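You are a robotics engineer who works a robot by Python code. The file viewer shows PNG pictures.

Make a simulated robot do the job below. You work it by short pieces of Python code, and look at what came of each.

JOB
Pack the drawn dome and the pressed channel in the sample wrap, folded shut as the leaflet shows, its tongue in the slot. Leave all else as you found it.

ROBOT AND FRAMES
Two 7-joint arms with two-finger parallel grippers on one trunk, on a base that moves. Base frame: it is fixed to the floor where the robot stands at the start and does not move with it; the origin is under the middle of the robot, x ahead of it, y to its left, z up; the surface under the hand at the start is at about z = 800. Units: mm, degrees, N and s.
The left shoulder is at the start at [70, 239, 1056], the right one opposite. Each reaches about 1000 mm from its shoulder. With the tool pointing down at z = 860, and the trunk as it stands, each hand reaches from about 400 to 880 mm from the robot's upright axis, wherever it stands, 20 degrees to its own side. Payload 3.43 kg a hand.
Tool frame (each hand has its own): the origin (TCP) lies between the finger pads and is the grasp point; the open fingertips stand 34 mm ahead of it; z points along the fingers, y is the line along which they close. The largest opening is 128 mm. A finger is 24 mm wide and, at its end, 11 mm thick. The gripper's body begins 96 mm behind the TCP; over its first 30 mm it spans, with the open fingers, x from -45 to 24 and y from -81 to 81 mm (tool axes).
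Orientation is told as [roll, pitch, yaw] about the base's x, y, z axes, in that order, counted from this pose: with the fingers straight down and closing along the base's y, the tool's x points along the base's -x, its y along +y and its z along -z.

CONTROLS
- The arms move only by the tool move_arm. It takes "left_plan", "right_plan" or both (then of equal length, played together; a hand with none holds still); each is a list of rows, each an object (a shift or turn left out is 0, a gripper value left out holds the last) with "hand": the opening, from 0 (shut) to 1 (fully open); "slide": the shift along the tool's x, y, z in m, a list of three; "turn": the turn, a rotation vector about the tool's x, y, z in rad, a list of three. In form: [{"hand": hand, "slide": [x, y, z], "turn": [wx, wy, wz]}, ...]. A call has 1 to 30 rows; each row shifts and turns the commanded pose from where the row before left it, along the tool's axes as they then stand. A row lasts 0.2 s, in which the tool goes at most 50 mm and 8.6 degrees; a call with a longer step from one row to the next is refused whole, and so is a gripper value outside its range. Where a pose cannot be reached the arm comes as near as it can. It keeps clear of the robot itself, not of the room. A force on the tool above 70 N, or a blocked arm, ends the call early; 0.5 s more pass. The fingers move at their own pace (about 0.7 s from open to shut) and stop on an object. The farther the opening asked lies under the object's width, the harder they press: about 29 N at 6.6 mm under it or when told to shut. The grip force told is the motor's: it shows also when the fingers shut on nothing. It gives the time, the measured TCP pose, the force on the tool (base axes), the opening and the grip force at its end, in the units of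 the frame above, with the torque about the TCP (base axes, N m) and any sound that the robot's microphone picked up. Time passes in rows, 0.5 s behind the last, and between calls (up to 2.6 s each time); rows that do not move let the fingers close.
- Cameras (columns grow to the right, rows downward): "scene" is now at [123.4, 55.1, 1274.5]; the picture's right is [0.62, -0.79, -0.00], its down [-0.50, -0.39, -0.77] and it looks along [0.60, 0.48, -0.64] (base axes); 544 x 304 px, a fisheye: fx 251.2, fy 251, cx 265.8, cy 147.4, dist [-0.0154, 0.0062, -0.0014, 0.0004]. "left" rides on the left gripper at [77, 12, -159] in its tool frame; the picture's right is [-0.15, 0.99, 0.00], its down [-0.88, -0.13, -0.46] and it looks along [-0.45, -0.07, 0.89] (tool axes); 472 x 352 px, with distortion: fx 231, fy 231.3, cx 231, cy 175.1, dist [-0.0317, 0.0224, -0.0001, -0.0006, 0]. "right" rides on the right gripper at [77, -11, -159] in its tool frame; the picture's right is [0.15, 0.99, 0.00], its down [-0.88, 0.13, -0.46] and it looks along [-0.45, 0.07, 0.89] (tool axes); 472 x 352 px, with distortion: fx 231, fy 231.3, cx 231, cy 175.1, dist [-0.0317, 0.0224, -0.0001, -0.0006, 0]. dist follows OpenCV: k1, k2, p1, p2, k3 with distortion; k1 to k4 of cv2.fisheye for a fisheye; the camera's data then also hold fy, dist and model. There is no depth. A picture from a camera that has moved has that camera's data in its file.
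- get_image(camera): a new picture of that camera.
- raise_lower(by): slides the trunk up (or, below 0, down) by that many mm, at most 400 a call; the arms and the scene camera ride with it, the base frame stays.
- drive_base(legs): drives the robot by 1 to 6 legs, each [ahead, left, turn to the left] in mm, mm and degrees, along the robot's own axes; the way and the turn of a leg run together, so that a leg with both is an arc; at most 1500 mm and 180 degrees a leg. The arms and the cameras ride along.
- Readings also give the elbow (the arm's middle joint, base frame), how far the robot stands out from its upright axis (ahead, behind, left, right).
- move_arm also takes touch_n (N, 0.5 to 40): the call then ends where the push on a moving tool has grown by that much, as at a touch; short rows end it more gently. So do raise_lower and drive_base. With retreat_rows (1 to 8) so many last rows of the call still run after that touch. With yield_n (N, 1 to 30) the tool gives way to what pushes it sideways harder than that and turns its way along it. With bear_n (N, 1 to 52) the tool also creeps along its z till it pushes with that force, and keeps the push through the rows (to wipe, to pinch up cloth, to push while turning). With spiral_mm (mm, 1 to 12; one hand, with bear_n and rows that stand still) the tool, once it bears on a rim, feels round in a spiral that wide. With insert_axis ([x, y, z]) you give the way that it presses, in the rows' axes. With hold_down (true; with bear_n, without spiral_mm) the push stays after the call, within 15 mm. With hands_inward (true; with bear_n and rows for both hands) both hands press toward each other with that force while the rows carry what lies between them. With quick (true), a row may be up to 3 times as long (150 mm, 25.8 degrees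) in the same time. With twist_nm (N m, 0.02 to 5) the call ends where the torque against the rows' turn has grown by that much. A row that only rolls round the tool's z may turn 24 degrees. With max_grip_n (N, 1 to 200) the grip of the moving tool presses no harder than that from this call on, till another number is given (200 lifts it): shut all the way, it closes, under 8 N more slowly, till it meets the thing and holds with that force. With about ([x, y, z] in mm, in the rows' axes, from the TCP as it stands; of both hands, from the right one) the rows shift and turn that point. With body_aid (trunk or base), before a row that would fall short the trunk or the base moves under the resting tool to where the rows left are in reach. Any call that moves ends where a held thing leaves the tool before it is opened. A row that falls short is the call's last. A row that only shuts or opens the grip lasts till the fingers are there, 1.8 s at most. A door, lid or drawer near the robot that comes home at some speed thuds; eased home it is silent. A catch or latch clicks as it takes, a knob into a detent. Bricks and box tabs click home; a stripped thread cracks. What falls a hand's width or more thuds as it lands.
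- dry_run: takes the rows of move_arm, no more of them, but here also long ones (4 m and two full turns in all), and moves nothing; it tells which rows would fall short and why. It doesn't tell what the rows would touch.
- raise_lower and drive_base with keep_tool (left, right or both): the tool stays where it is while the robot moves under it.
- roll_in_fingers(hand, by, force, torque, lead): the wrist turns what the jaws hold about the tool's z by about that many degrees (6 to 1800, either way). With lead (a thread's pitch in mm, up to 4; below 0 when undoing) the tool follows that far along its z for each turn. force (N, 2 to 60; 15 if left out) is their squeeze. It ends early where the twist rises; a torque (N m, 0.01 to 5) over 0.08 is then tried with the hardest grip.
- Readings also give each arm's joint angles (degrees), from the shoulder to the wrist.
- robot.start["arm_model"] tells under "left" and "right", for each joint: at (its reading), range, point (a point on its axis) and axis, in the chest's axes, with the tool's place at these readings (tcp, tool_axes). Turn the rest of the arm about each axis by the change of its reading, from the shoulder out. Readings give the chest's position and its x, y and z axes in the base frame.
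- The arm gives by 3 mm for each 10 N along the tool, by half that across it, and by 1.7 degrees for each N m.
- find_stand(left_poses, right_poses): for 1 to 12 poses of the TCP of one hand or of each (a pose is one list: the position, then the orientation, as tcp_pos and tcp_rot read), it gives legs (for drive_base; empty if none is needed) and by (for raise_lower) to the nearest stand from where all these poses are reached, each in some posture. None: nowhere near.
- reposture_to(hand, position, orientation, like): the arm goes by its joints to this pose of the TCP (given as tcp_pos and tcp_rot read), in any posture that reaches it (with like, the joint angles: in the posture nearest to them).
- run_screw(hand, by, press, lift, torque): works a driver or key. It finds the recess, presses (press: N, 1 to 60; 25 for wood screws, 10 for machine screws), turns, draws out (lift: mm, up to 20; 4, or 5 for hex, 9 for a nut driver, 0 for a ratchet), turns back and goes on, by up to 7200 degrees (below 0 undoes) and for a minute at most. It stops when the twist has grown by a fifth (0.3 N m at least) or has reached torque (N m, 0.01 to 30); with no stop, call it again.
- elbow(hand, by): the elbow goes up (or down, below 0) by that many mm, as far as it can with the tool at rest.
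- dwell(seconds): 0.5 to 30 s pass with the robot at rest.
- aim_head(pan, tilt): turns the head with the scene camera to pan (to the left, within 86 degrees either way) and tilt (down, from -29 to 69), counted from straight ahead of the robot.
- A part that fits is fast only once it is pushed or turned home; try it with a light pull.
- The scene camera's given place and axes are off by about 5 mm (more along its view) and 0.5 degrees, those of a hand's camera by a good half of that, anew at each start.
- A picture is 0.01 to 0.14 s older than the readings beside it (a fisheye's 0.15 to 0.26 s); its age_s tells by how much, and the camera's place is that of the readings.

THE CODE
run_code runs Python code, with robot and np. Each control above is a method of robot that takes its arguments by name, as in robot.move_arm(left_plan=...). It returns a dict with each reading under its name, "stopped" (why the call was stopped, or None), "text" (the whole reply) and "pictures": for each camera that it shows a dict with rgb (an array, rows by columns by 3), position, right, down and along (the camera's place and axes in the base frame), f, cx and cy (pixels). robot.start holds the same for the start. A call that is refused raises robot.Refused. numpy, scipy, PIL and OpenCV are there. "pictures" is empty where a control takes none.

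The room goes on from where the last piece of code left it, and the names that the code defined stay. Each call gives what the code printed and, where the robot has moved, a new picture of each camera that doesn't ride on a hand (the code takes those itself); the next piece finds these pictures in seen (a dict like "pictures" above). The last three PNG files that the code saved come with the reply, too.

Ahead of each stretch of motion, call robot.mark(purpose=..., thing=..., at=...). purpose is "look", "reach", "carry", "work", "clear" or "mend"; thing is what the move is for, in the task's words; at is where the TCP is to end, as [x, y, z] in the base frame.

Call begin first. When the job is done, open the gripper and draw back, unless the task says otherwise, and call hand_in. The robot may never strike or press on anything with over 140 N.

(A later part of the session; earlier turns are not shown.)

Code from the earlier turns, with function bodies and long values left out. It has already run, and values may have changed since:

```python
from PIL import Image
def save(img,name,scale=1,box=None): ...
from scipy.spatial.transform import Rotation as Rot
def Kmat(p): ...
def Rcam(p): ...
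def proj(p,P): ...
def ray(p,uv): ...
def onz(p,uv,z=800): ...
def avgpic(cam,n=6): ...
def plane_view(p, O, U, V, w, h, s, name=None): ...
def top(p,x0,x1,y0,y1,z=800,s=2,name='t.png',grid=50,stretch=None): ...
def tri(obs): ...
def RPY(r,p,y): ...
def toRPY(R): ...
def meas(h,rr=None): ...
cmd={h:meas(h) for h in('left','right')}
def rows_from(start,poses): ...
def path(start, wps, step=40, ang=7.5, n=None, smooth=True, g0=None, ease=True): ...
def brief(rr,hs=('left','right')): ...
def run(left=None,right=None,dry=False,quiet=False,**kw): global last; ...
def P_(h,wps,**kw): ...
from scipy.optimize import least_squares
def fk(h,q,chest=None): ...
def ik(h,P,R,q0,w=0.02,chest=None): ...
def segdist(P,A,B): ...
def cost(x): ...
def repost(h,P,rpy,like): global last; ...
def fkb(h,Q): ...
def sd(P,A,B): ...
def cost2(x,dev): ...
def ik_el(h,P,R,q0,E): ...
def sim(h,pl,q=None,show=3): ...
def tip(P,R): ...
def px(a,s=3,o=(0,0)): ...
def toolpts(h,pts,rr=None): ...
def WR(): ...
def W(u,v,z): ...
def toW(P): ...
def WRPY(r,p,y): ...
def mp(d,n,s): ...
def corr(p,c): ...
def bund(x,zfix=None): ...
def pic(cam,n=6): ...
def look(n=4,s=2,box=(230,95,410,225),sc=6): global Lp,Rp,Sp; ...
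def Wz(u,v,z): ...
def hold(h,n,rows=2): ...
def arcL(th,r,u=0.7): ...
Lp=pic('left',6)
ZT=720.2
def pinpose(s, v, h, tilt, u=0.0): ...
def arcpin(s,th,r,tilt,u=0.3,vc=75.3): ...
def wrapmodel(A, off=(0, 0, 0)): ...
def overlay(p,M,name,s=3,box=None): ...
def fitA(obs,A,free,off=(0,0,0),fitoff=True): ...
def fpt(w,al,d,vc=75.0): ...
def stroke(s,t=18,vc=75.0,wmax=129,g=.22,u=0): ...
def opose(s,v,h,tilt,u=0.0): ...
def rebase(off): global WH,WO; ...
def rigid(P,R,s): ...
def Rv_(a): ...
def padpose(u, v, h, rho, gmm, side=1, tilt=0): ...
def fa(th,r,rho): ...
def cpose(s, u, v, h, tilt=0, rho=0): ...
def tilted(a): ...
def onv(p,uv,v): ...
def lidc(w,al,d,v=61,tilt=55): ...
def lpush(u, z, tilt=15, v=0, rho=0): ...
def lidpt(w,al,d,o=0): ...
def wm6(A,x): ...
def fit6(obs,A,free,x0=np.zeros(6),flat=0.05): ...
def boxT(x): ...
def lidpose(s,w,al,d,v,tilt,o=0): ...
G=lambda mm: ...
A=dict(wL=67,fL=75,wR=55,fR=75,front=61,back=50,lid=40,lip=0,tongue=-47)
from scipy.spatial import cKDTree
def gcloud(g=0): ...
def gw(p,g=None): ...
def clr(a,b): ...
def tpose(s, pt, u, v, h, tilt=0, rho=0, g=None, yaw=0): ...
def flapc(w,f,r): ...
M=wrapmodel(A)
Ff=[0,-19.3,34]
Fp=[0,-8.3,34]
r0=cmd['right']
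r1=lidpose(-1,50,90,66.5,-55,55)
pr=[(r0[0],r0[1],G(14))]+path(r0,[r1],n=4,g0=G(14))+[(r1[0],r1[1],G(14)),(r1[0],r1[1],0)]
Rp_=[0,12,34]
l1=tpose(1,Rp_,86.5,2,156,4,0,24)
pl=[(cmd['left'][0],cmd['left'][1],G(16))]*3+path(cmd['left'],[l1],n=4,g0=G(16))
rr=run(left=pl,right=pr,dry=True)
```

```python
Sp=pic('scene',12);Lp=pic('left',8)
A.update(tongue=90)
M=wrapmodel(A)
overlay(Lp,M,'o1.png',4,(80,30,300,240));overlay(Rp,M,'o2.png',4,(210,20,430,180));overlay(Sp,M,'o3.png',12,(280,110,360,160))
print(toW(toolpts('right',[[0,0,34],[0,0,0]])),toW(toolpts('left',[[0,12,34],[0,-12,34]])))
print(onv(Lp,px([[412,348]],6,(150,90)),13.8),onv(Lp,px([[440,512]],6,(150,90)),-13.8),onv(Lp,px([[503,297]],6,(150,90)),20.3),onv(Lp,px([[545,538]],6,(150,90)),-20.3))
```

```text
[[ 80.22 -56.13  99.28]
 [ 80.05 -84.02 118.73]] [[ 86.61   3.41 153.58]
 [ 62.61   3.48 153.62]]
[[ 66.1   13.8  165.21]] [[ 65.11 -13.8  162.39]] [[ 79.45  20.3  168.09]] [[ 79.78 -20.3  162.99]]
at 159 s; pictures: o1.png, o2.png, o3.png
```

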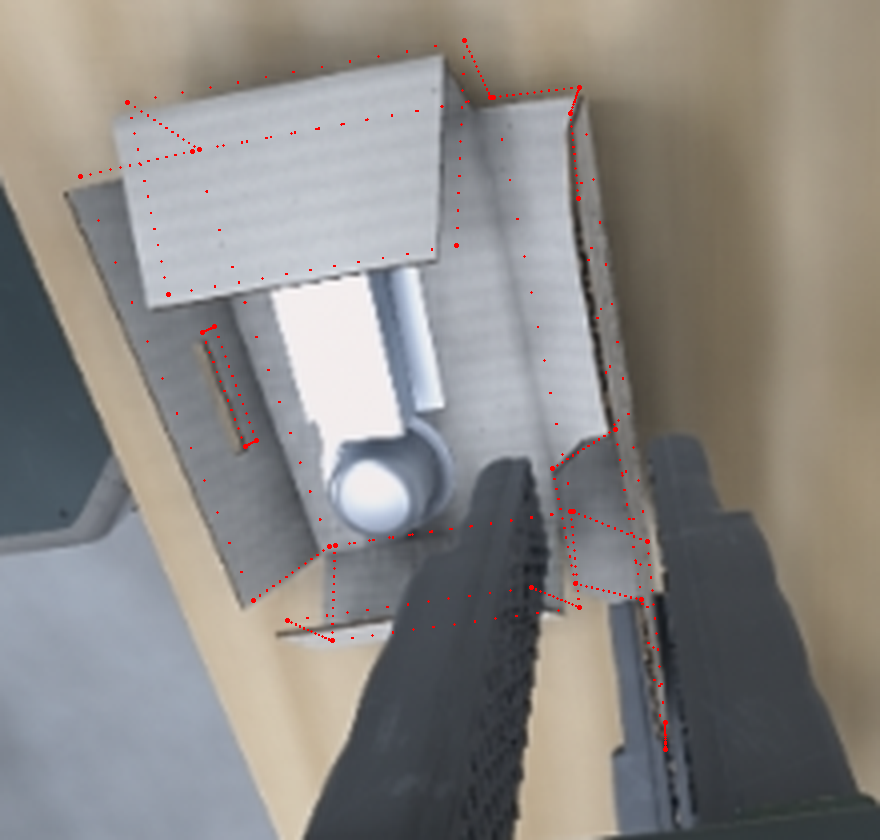

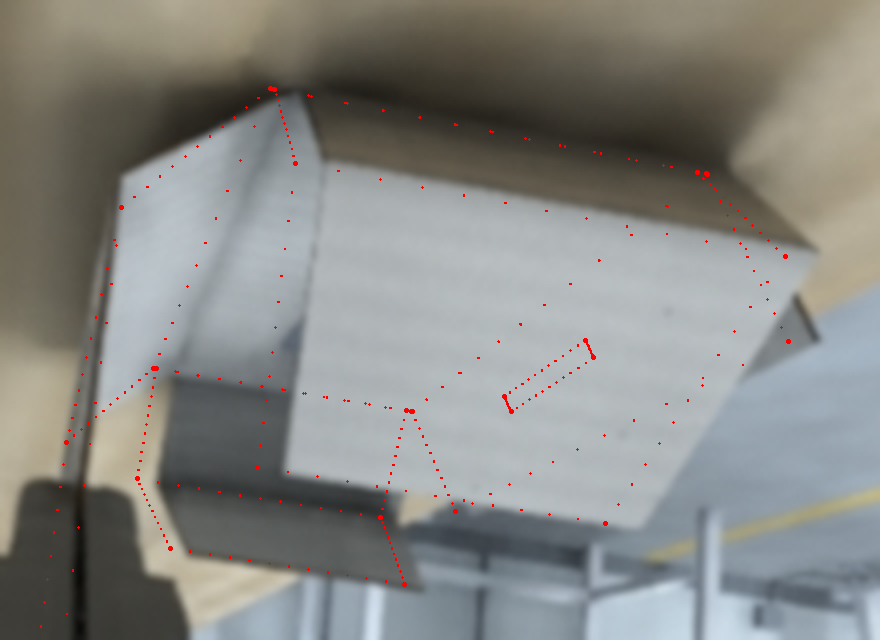

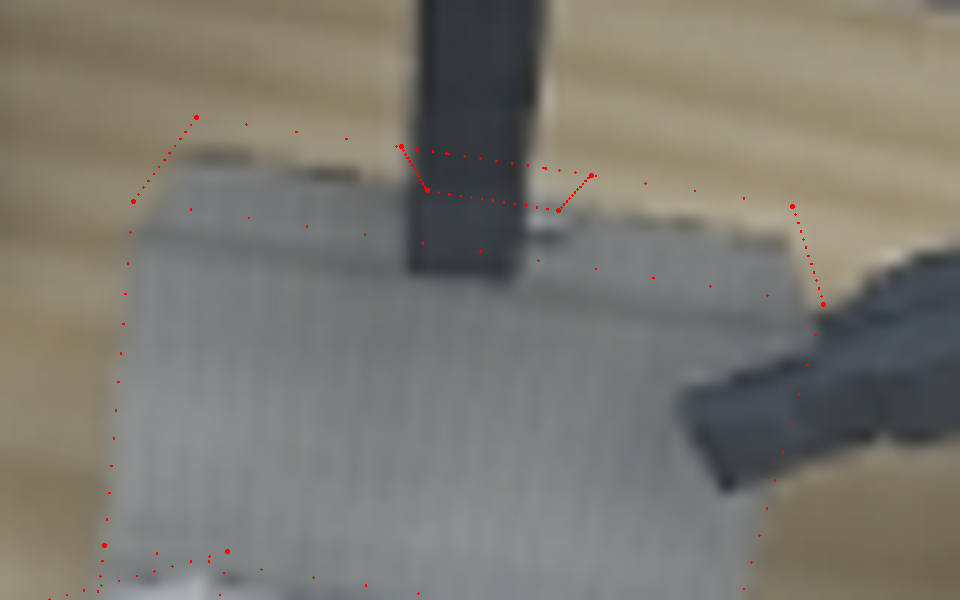

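```python
obs=[(Lp,4,(80,30),[('fL',0,114,122),('fL',1,445,55),('fL',2,438,260),('fL',3,148,309),('front',2,66,192),('front',3,243,608),('back',2,582,96),('fR',3,277,634),('fR',2,562,613),('tongue',2,554,472),('tongue',3,573,582)]),
     (Rp,4,(210,20),[('back',3,122,177),('base',1,298,91),('fR',1,323,159),('fR',0,820,252),('fR',2,285,473),('fR',3,640,528),('front',3,821,341),('fL',3,425,591),('fL',2,187,553)])]
A,off=fitA(obs,A,['wL','fL','wR','fR','front','back','lid','tongue'])
M=wrapmodel(A,off)
overlay(Lp,M,'o1.png',4,(80,30,300,240));overlay(Rp,M,'o2.png',4,(210,20,430,180));overlay(Sp,M,'o3.png',8,(265,110,365,215))
print(toW(M['lip']),toW(M['tongue']))
```

```text
fit {'wL': 68.4, 'fL': 71.8, 'wR': 54.4, 'fR': 71.7, 'front': 59.9, 'back': 40.3, 'lid': 50.3, 'lip': 0, 'tongue': 82.7} [-4.72 -2.61  0.48] rms 1.67
[[ 79.69 -77.91 133.57]
 [ 78.42  74.09 133.57]
 [ 78.26  62.09 158.17]
 [ 79.33 -65.91 158.17]] [[ 78.96 -22.21 158.17]
 [ 78.63  18.39 158.17]
 [ 64.87  11.77 159.79]
 [ 65.1  -15.83 159.79]]
at 159 s; pictures: o1.png, o2.png, o3.png
```

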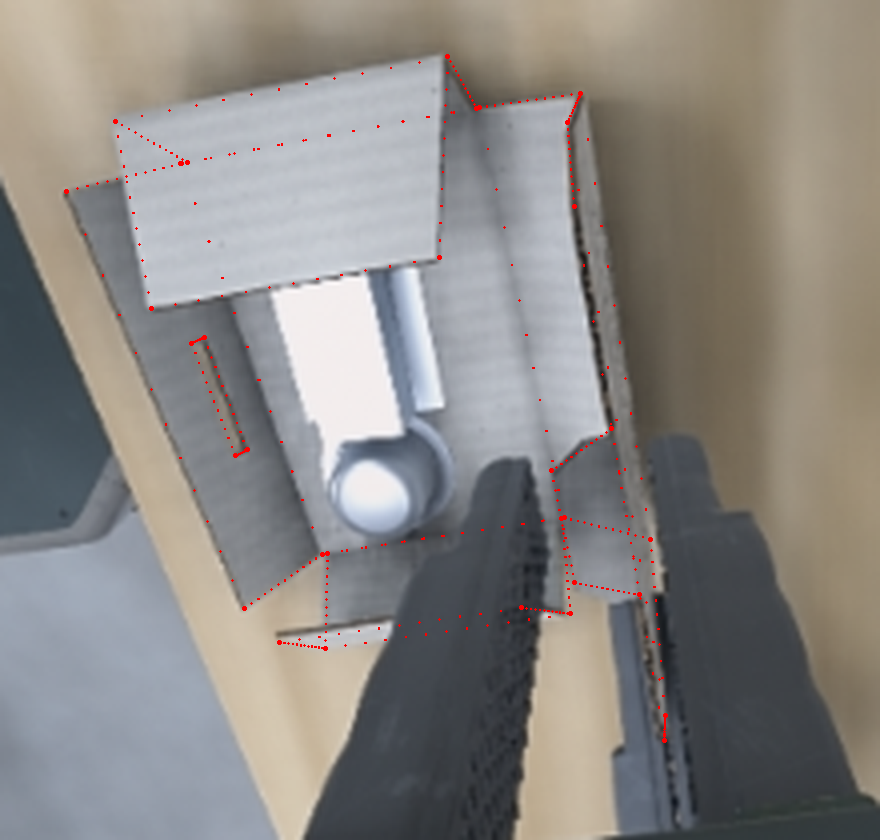

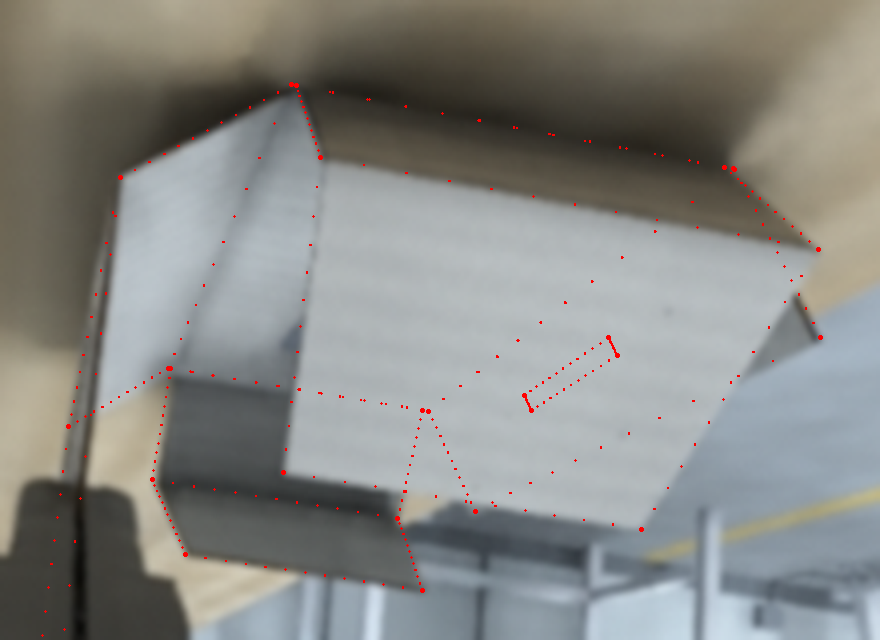

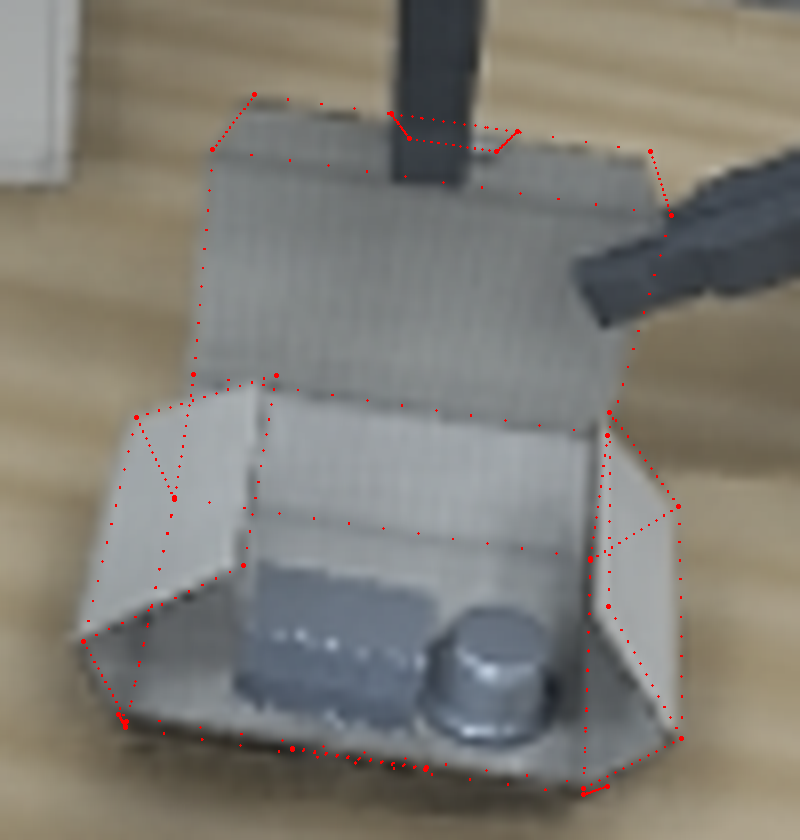

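```python
from PIL import ImageOps
def zoom(p,name,s,box,cut=0.5):
    im=Image.fromarray(p['rgb']).crop(box); im=im.resize((im.width*s,im.height*s),Image.BICUBIC); ImageOps.autocontrast(im,cutoff=cut,preserve_tone=True).save(name)
Lp=pic('left',16);Sp=pic('scene',16)
zoom(Lp,'lh.png',16,(205,130,260,190)); zoom(Sp,'s.png',30,(308,118,338,138))
print(toW(Sp['position']),toW(Lp['position']))
```

```text
[-433.96   27.09  540.16] [ 86.74  88.17 337.42]
at 159 s; pictures: lh.png, s.png
```

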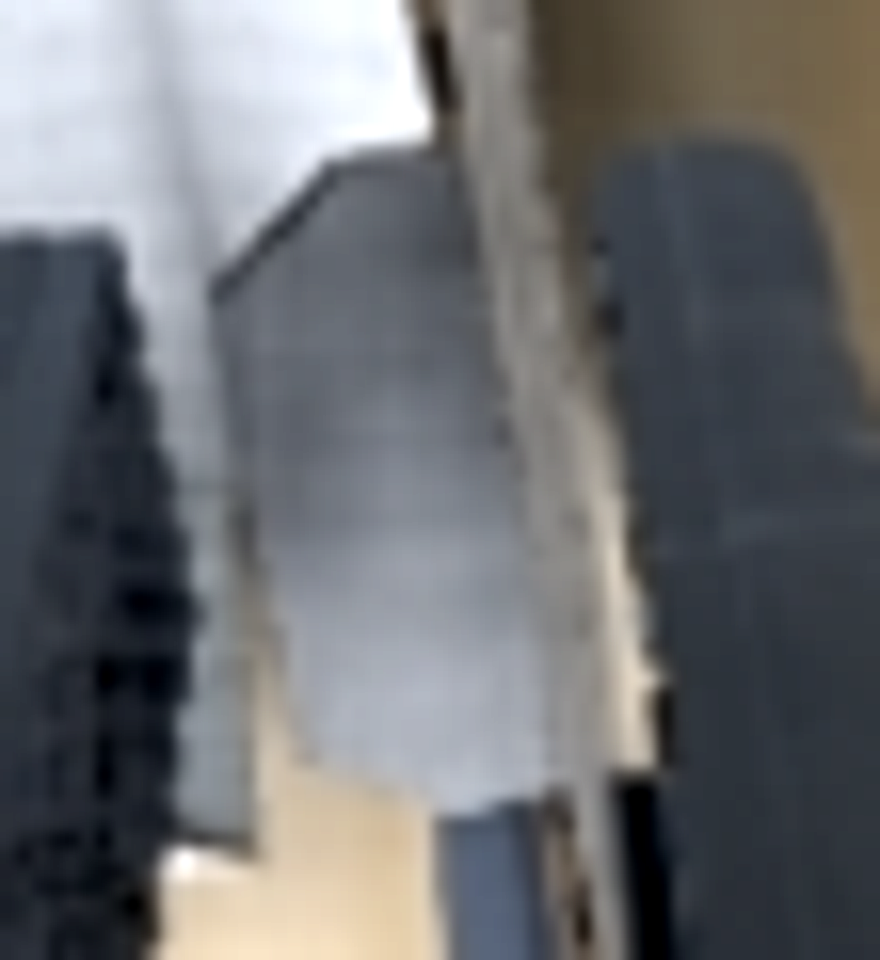

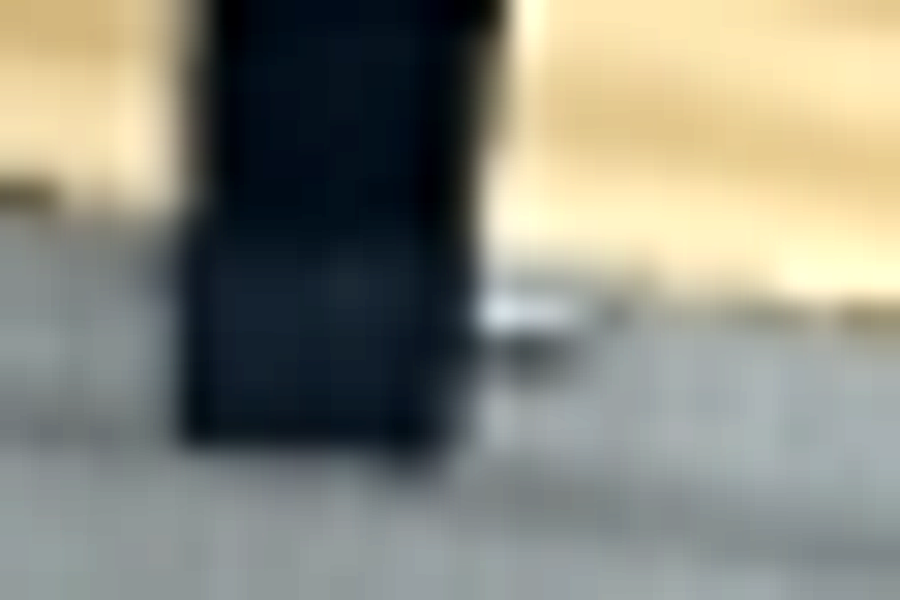

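```python
cmd['left']=meas('left')
C=np.array([79.9,135.0])
def lipw(th,rho,r=20,o=0.75,v=-42,tilt=5):
    t=np.radians(th); u,h=C+r*np.array([-np.sin(t),np.cos(t)])+o*np.array([np.cos(t),np.sin(t)])
    return tpose(1,[0,12,34],u,v,h,tilt,rho,24)
pl=[tpose(1,[0,12,34],86,-14,155,4,0,24),tpose(1,[0,12,34],85,-35,155,5,0,24),lipw(0,0,o=2.5)]+[lipw(th,rho) for th,rho in((14,1),(30,4),(47,8),(64,12),(80,16),(95,20),(106,23),(112,24))]
print([clr(p,cmd['right']) for p in pl])
rr=run(left=pl,dry=True)
if 'every row is in reach' in rr['text'] and min(clr(p,cmd['right']) for p in pl)>8:
    robot.mark(purpose='work',thing='lip of the sample wrap',at=[float(x) for x in pl[-1][0]])
    run(left=pl)
    look()
```

```text
[48.5, 36.0, 31.0, 30.7, 29.4, 26.9, 24.2, 21.0, 17.2, 14.5, 12.6]
every row is in reach
t 161.9 stopped: None
  left [676.2, 313.7, 876.2] [24.6, -4.7, -81.9] F [-0.6, 0.2, 4.1] T [0.09, -0.07, 0.01] w 24.2 0.1 err [-1.54 -1.47  1.74] q [92.6, 15.2, -87.1, 106.9, 68.6, -88.5, 1.8]
  > left joints allow a turn about the tool's z of: [180.0, -180.0]
at 162 s; pictures: scene, lh.png, rh.png, s.png
```

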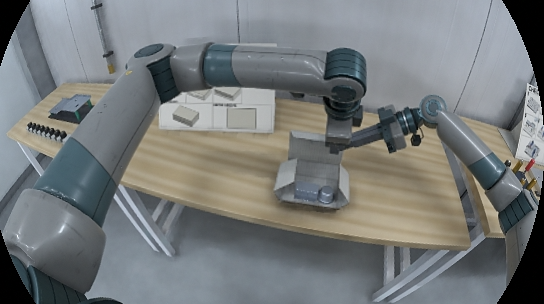

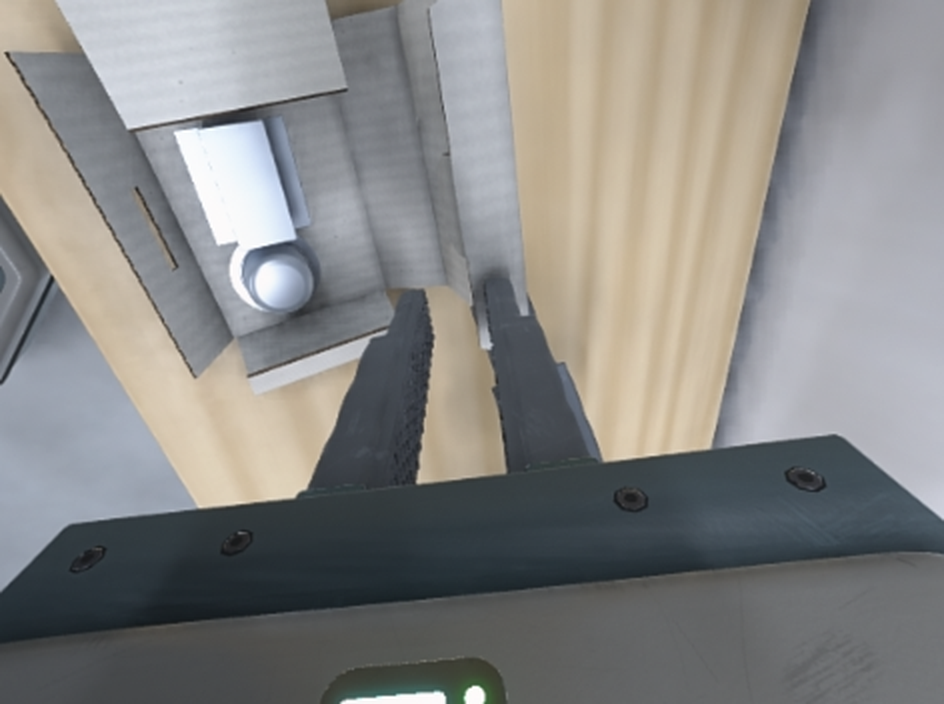

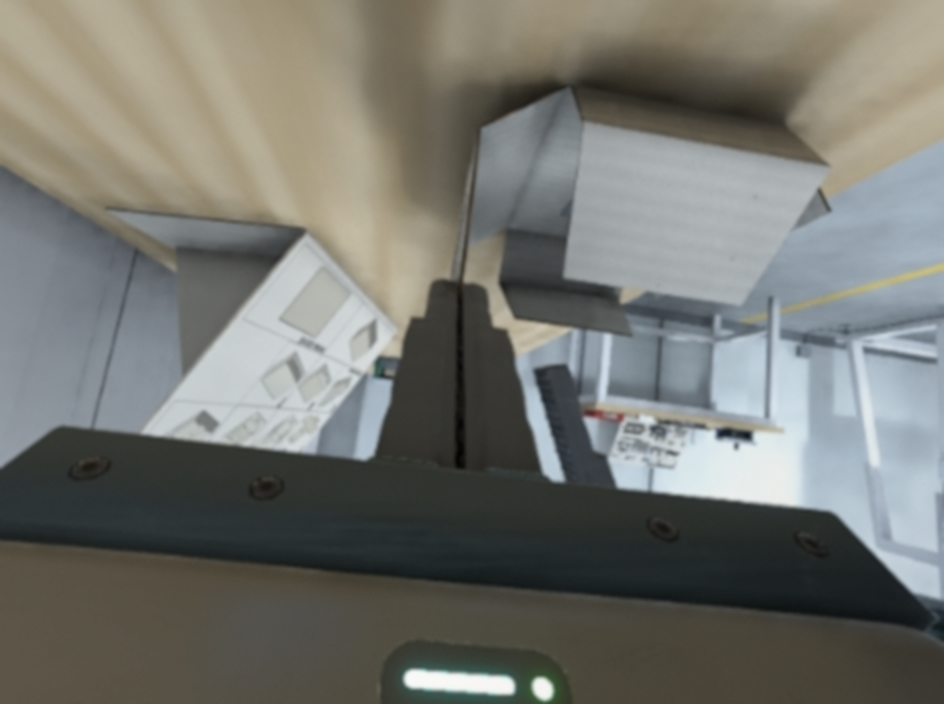

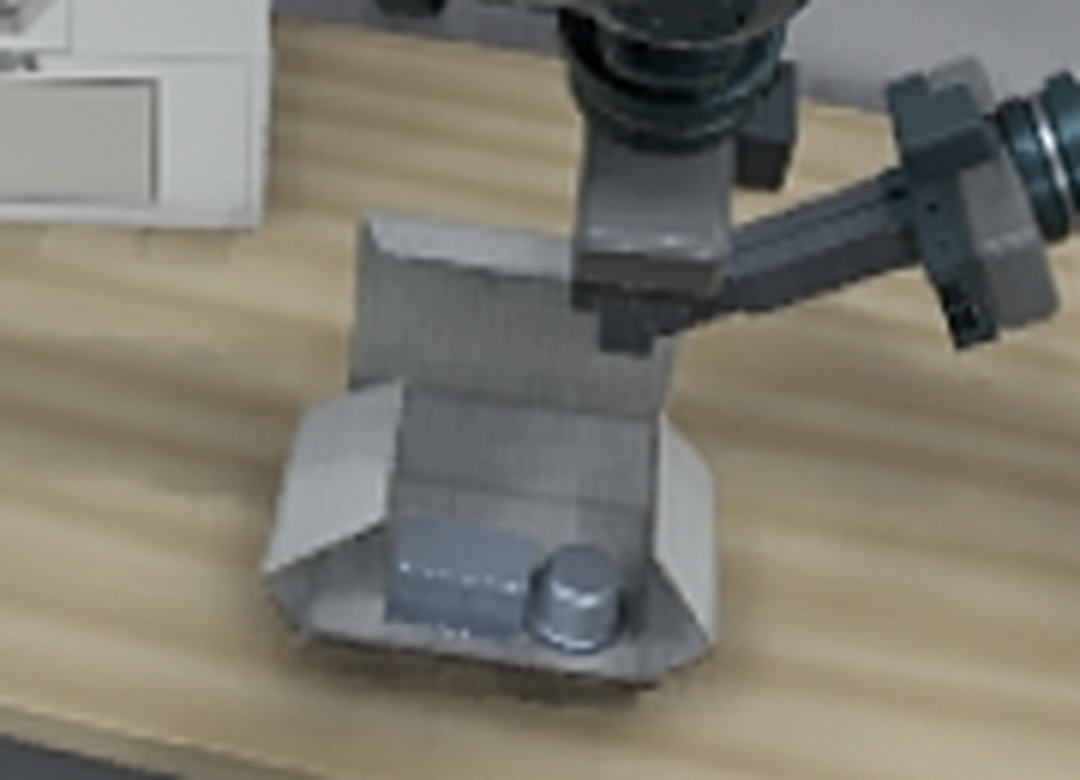

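```python
print(toW(toolpts('left',[[12,12,34],[12,23,34]])),toW(toolpts('right',[[0,0,34]])))
for th in(95,105):
    A['lip']=th; M=wrapmodel(A,off); overlay(Sp,{k:M[k] for k in('lid','lip','tongue')},f'o{th}.png',16,(285,122,335,150))
overlay(Lp,M,'o1.png',2)
```

```text
[[ 59.96 -31.28 127.72]
 [ 69.97 -31.26 132.28]] [[ 79.35 -55.68  98.54]]
at 162 s; pictures: o95.png, o105.png, o1.png
```

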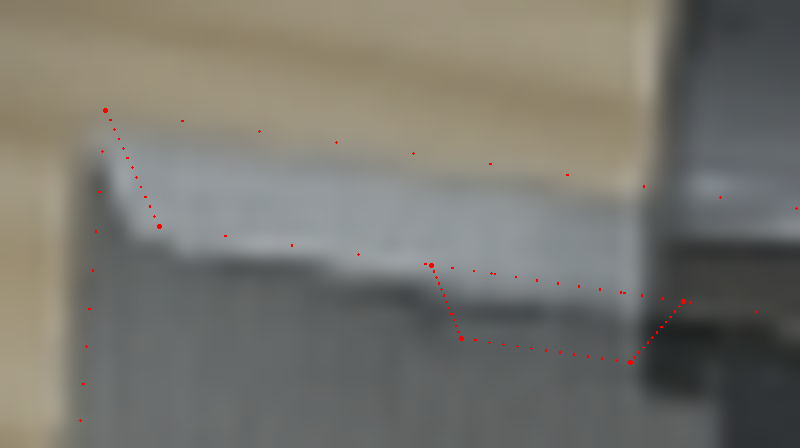

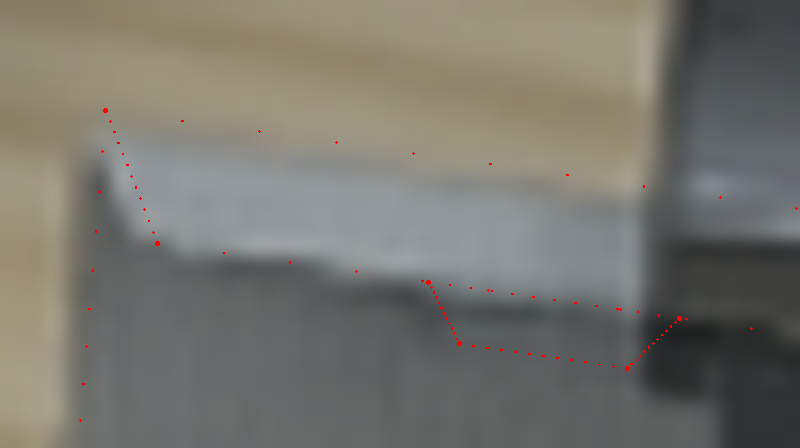

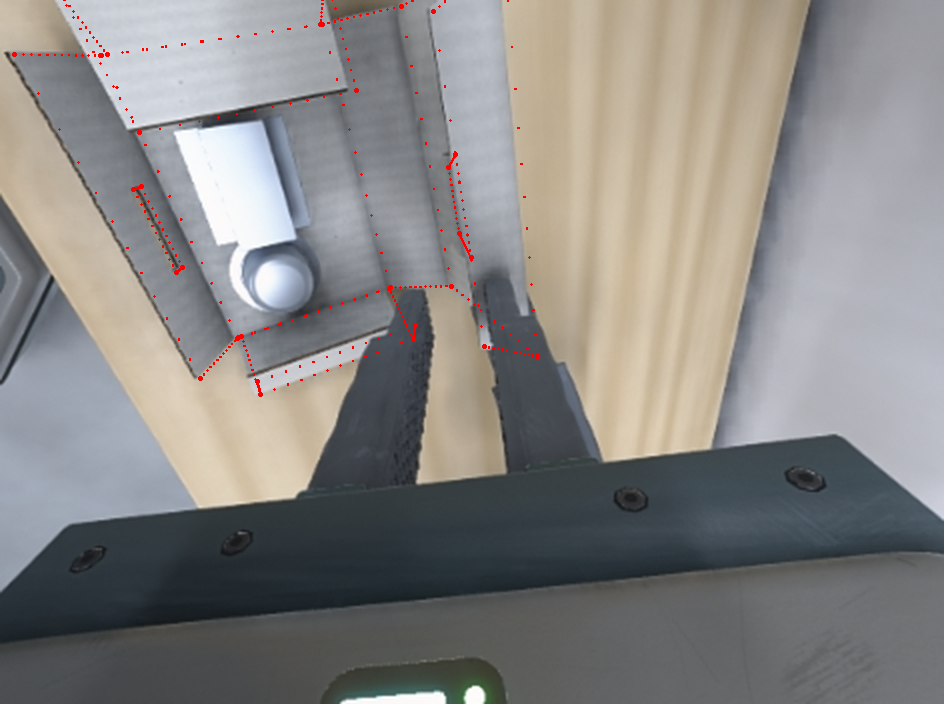

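```python
GB=71.6
Bf=[12,-GB/2-11,34];Bp=[12,-GB/2,34];Br=[12,GB/2,34]
GF=25
Fa=[-12,-GF/2-11,34]
def Bpose(w,al,rho,tilt=25,v=-30,du=0,d=81,pt=None):
    u,z=lidpt(w,al,d,0.75); return tpose(1,pt or Bf,u+du,v,z-0.75,tilt,rho,GB)
def Fpose(u,v,h,tilt=48,yaw=-25,rho=0): return tpose(-1,Fa,u,v,h,tilt,rho,GF,yaw)
du=-5.5
tl=[Bpose(40,90,-15,du=du+10),Bpose(56,126,-22,du=du),Bpose(68,153,-38,du=du),Bpose(90,160,-32,du=du,d=70,pt=Bp),Bpose(90,180,-12,du=du,d=70,pt=Bp)]
tr=[Fpose(-90,-70,24),Fpose(-70,-70,24),Fpose(-65,-70,25),Fpose(-59,-70,26),Fpose(-62,5,28)]
rr=run(left=tl,right=tr,dry=True)
print([clr(a,b) for a,b in zip(tl,tr)])
for p in tl+tr:
    Q=toW(gw(p)); print(Q.min(0).round(0),Q.max(0).round(0))
```

```text
every row is in reach
[202.5, 126.9, 86.7, 66.9, 31.2]
[ 86. -52.  85.] [274. 161. 443.]
[ 22. -52.  67.] [242. 161. 421.]
[-11. -52.  20.] [276. 161. 348.]
[-30. -52.  24.] [233. 161. 365.]
[-46. -52.  27.] [133. 161. 386.]
[-280. -350.    5.] [-76. -50. 294.]
[-260. -350.    5.] [-56. -50. 294.]
[-255. -350.    6.] [-51. -50. 295.]
[-249. -350.    7.] [-45. -50. 296.]
[-252. -275.    9.] [-48.  25. 298.]
at 162 s; pictures: scene
```

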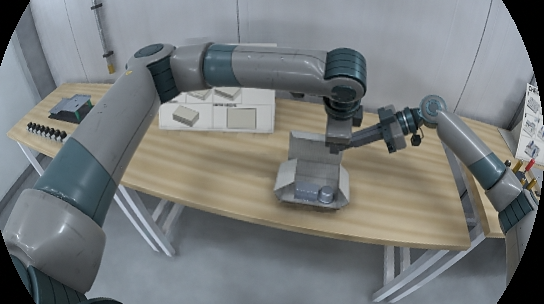

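```python
d0,d1=ray(Sp,[[273.8,132.5]])[0],ray(Sp,[[277,44]])[0]; n=np.cross(d0,d1); S0=Sp['position']
E=[]
for q in px([[306,230],[143,432]],2):
    d=ray(Rp,[q])[0]; E.append(Rp['position']+d*((S0-Rp['position'])@n)/(d@n))
e=(E[1]-E[0]);e/=np.linalg.norm(e)
t=np.linalg.lstsq(np.c_[e,-d1],S0-E[0],rcond=None)[0]; top=E[0]+e*t[0]
bl=onz(Sp,[[160,128]],ZT)[0]
print(toW(E[0]),toW(top),toW(bl))
LF=np.array([E[0]+a*(top-E[0])+b*(bl-E[0])*[1,1,0] for a in np.linspace(0,1,50) for b in np.linspace(0,1,60)]); LT=cKDTree(LF)
for tilt in(25,18):
    tl=[Bpose(40,90,-15,tilt,du=du+10),Bpose(56,126,-22,tilt,du=du),Bpose(68,153,-38,tilt,du=du),Bpose(90,160,-32,tilt,du=du,d=70,pt=Bp),Bpose(90,180,-12,tilt,du=du,d=70,pt=Bp)]
    print(tilt,[round(LT.query(gw(p))[0].min()) for p in tl],[clr(a,b) for a,b in zip(tl,tr)]); rr=run(left=tl,dry=True)
```

```text
[209.49 143.52   1.99] [353.15 165.28 262.05] [153.22 562.14  -1.47]
25 [109, 141, 88, 133, 185] [202.5, 126.9, 86.7, 66.9, 31.2]
every row is in reach
18 [119, 153, 107, 149, 196] [202.1, 124.4, 83.9, 64.2, 31.2]
every row is in reach
at 162 s; pictures: scene
```

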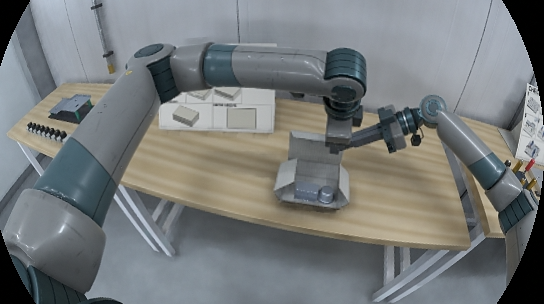

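```python
pl=[lipw(120,26),lipw(125,27),lipw(125,27),lipw(125,27),lipw(125,27),lipw(100,23),lipw(60,18,r=21)]
print([clr(p,cmd['right']) for p in pl])
b0=Bpose(40,90,-15,18,du=du+12)
pl2=path(pl[-1],[cpose(1,62,-30,180,10,8)+(G(30),),cpose(1,118,-28,176,15,-5)+(G(45),),cpose(1,140,-36,145,18,-13)+(G(62),),b0],n=9,g0=G(24))
r0=cmd['right']
pr=[(r0[0],r0[1],None)]*7+[(r0[0],r0[1],G(GF))]+path(r0,[cpose(-1,78,-112,108,53,0),Fpose(10,-128,92,50,-10),Fpose(-82,-112,52,48,-22),Fpose(-92,-72,25)],n=10,g0=G(GF))
pl=pl+pl2
print([clr(a,b) for a,b in zip(pl,pr)])
print(np.array([toW(p[0]+p[1]@[12,-p[2]*64-11,34]) for p in pl]).round(0)); print(np.array([toW(p[0]+p[1]@Fa) for p in pr[7:]]).round(0))
rr=run(left=pl,right=pr,dry=True)
```

```text
[10.3, 8.8, 8.8, 8.8, 8.8, 16.2, 25.0]
[10.3, 8.8, 8.8, 8.8, 8.8, 16.2, 25.0, 29.5, 54.5, 80.0, 99.2, 115.4, 137.5, 155.2, 171.7, 188.0]
[[ 31. -30. 108.]
 [ 32. -30. 106.]
 [ 32. -30. 106.]
 [ 32. -30. 106.]
 [ 32. -30. 106.]
 [ 28. -30. 116.]
 [ 29. -30. 133.]
 [ 31. -27. 142.]
 [ 36. -22. 159.]
 [ 46. -19. 169.]
 [ 61. -17. 173.]
 [ 77. -18. 170.]
 [ 89. -20. 162.]
 [ 93. -25. 145.]
 [ 94. -28. 122.]
 [ 92. -30. 109.]]
[[ 103.  -48.  111.]
 [ 103.  -66.  112.]
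 [  95.  -95.  113.]
 [  73. -112.  108.]
 [  42. -120.   99.]
 [  10. -124.   89.]
 [ -20. -123.   77.]
 [ -50. -117.   64.]
 [ -75. -107.   50.]
 [ -89.  -86.   33.]
 [ -92.  -72.   24.]]
every row is in reach
at 162 s; pictures: scene
```

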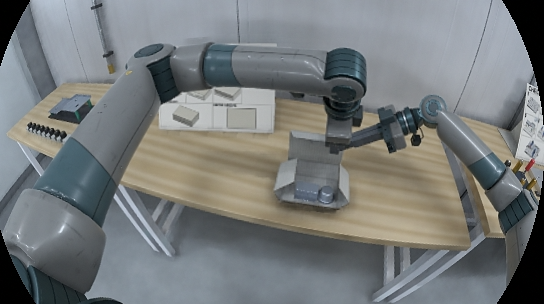

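```python
def bcloud(M):
    a=np.linspace(0,1,40)[:,None,None];b=np.linspace(0,1,30)[None,:,None]
    return np.vstack([((v[0]*(1-a)+v[1]*a)*(1-b)+(v[3]*(1-a)+v[2]*a)*b).reshape(-1,3) for v in M.values()])
A['lip']=56; BT=cKDTree(bcloud(wrapmodel(A,off)))
pl=[lipw(120,26),lipw(124,27),lipw(124,27),lipw(124,27),lipw(124,27),lipw(100,23),lipw(60,18,r=21)]
b0=Bpose(40,90,-15,18,du=du+15)
pl=pl+path(pl[-1],[cpose(1,62,-30,180,10,8)+(G(30),),cpose(1,122,-28,176,15,-5)+(G(45),),cpose(1,148,-36,145,18,-13)+(G(62),),b0],n=9,g0=G(24))
pr=[(r0[0],r0[1],None)]*7+[(r0[0],r0[1],G(GF))]+path(r0,[cpose(-1,78,-114,108,53,0),Fpose(10,-126,92,50,-10),Fpose(-92,-112,58,48,-22),Fpose(-92,-72,25)],n=10,g0=G(GF))
dl=[round(BT.query(gw(p))[0].min()) for p in pl[7:]];dr=[round(BT.query(gw(p))[0].min()) for p in pr[7:]];print(dl,dr)
rr=run(left=pl,right=pr,dry=True)
if 'every row is in reach' in rr['text'] and min(dr)>=5 and min(dl)>=5:
    robot.mark(purpose='work',thing='lip of the sample wrap',at=[float(x) for x in pl[4][0]])
    run(left=pl[:4])
    robot.mark(purpose='reach',thing='lid and front wall of the sample wrap',at=[float(x) for x in pl[-1][0]])
    run(left=pl[5:],right=pr[5:7]+[pr[6]]+pr[7:])
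    look()
```

```text
[8, 18, 23, 26, 31, 32, 22, 18, 15] [9, 12, 19, 36, 47, 41, 35, 31, 33, 15, 18]
every row is in reach
t 162.9 stopped: None
  left [676.4, 313.2, 872.5] [27.5, -4.6, -82.2] F [-2.6, -0.2, 3.3] T [0.03, -0.03, 0.0] w 23.7 0.2 err [-1.83 -2.06  3.13] q [92.3, 15.3, -88.3, 108.9, 64.9, -88.5, 3.8]
  > left_mean force: [-2.46, 0.36, 3.72]
  > right_mean force: [2.29, -0.3, -0.17]
  > left joints allow a turn about the tool's z of: [180.0, -190.0]
t 166.3 stopped: None
  left [787.8, 341.0, 853.4] [-15.6, -17.4, -75.1] F [0.9, -0.5, 1.1] T [0.02, -0.03, 0.02] w 72.1 0.0 err [-0.2  -2.18 -0.05] q [86.8, 3.2, -75.7, 42.9, 100.6, -95.7, -45.5]
  right [526.9, 233.2, 756.1] [-0.5, -48.6, 75.4] F [0.6, -0.6, 0.3] T [0.0, -0.01, 0.03] w 24.9 0.0 err [ 0.92 -0.73 -2.93] q [51.3, 55.9, -72.6, 139.2, 51.3, -48.4, 17.0]
  > left joints allow a turn about the tool's z of: [120.0, -220.0]
  > right joints allow a turn about the tool's z of: [200.0, -260.0]
at 166 s; pictures: scene, lh.png, rh.png, s.png
```

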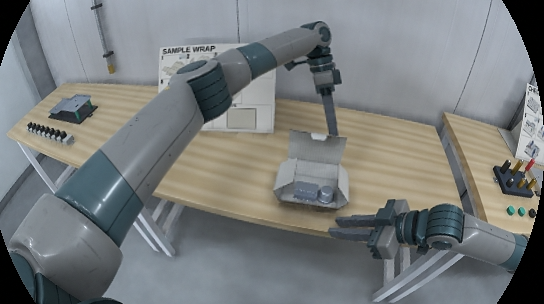

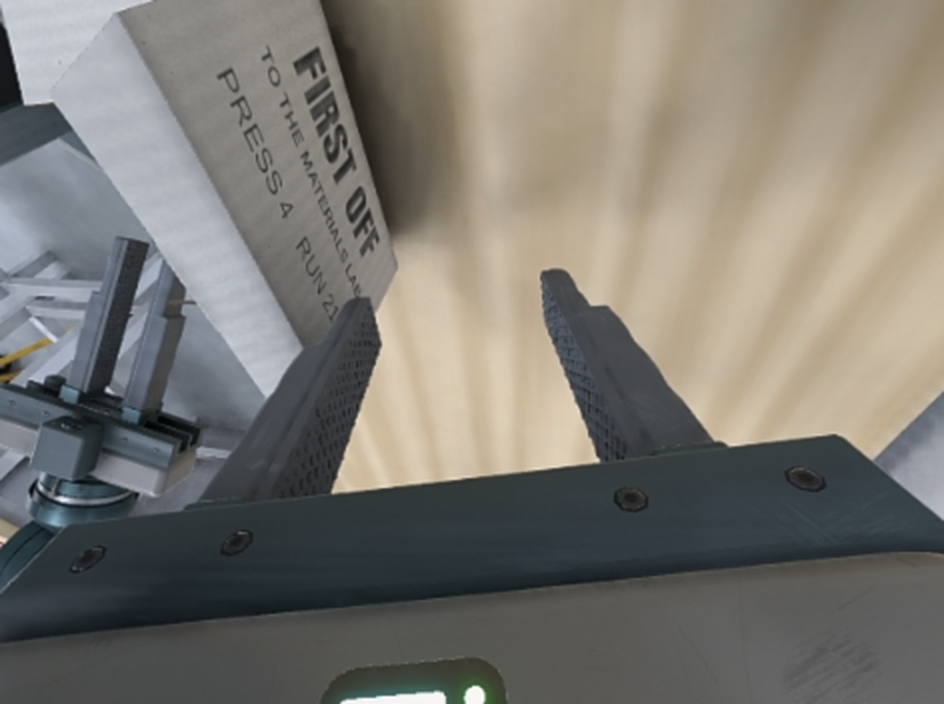

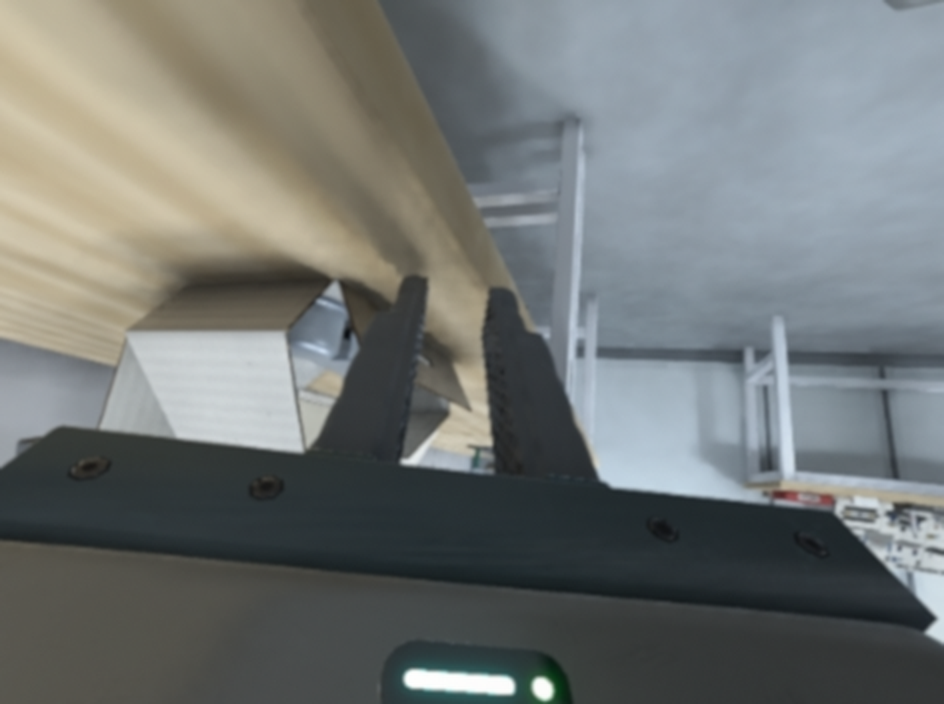

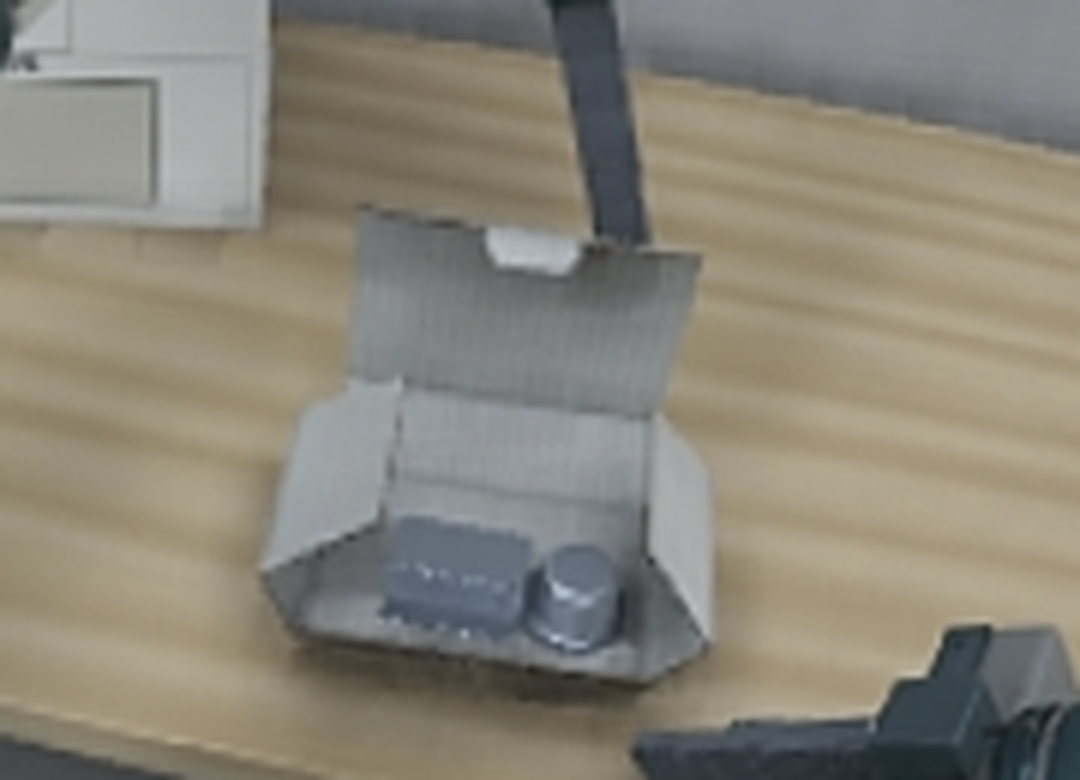

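```python
def fitB(obs,A,free,off=(0,0,0)):
    def f(x):
        B=dict(A);B.update(zip(free,x[5:]));M=wrapmodel(B,x[:3])
        return np.concatenate([(proj(p,[M[l[0]][l[1]] for l in L])-px([l[2:] for l in L],s,o)+(x[3:5] if p is Sp else 0)).ravel() for p,s,o,L in obs]+[(x[:3]-off)*.05,(x[3:5]-[-1.2,1.0])*.7,(x[5:]-[A[k] for k in free])*.01])
    s=least_squares(f,np.r_[off,0,0,[A[k] for k in free]]); B=dict(A);B.update(zip(free,s.x[5:].round(1).tolist())); print('fit',B,s.x[:5],'rms',np.sqrt(np.mean(s.fun**2)).round(2)); return B,s.x[:3]
obs=[(Sp,6,(230,95),[('lid',2,361,208),('lid',3,703,257),('back',2,349,379),('fL',2,402,378),('fL',0,262,571),('front',2,293,631),('front',3,650,686),('fR',0,713,643),('tongue',2,501,265),('tongue',3,567,274),('tongue',1,485,226),('tongue',0,585,240)]),
 (Lp,2,(0,0),[('back',3,397,267),('lip',2,52,92)]),
 (Rp,2,(0,0),[('fR',0,286,330),('fR',1,128,331),('base',0,338,280),('front',2,471,411),('fL',0,450,411),('wR',1,188,286)])]
A,off=fitB(obs,A,['wL','fL','wR','front','back','lid','lip','tongue'],off)
M=wrapmodel(A,off)
overlay(Lp,M,'o1.png',4,(0,0,220,210));overlay(Rp,M,'o2.png',4,(40,120,260,240));overlay(Sp,M,'o3.png',8,(265,110,365,225))
print(toW(toolpts('right',[Fa,[12,-GF/2-11,34]])),toW(toolpts('left',[Bf])))
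```

```text
fit {'wL': 65.8, 'fL': 73.6, 'wR': 55.9, 'fR': 71.7, 'front': 61.3, 'back': 36.8, 'lid': 52.2, 'lip': 56.0, 'tongue': 82.2} [-6.8  -0.46  0.22 -0.41  0.57] rms 0.58
[[-91.05 -72.86  21.08]
 [-97.69 -87.28   3.08]] [[ 94.74 -32.1  108.9 ]]
at 166 s; pictures: o1.png, o2.png, o3.png
```

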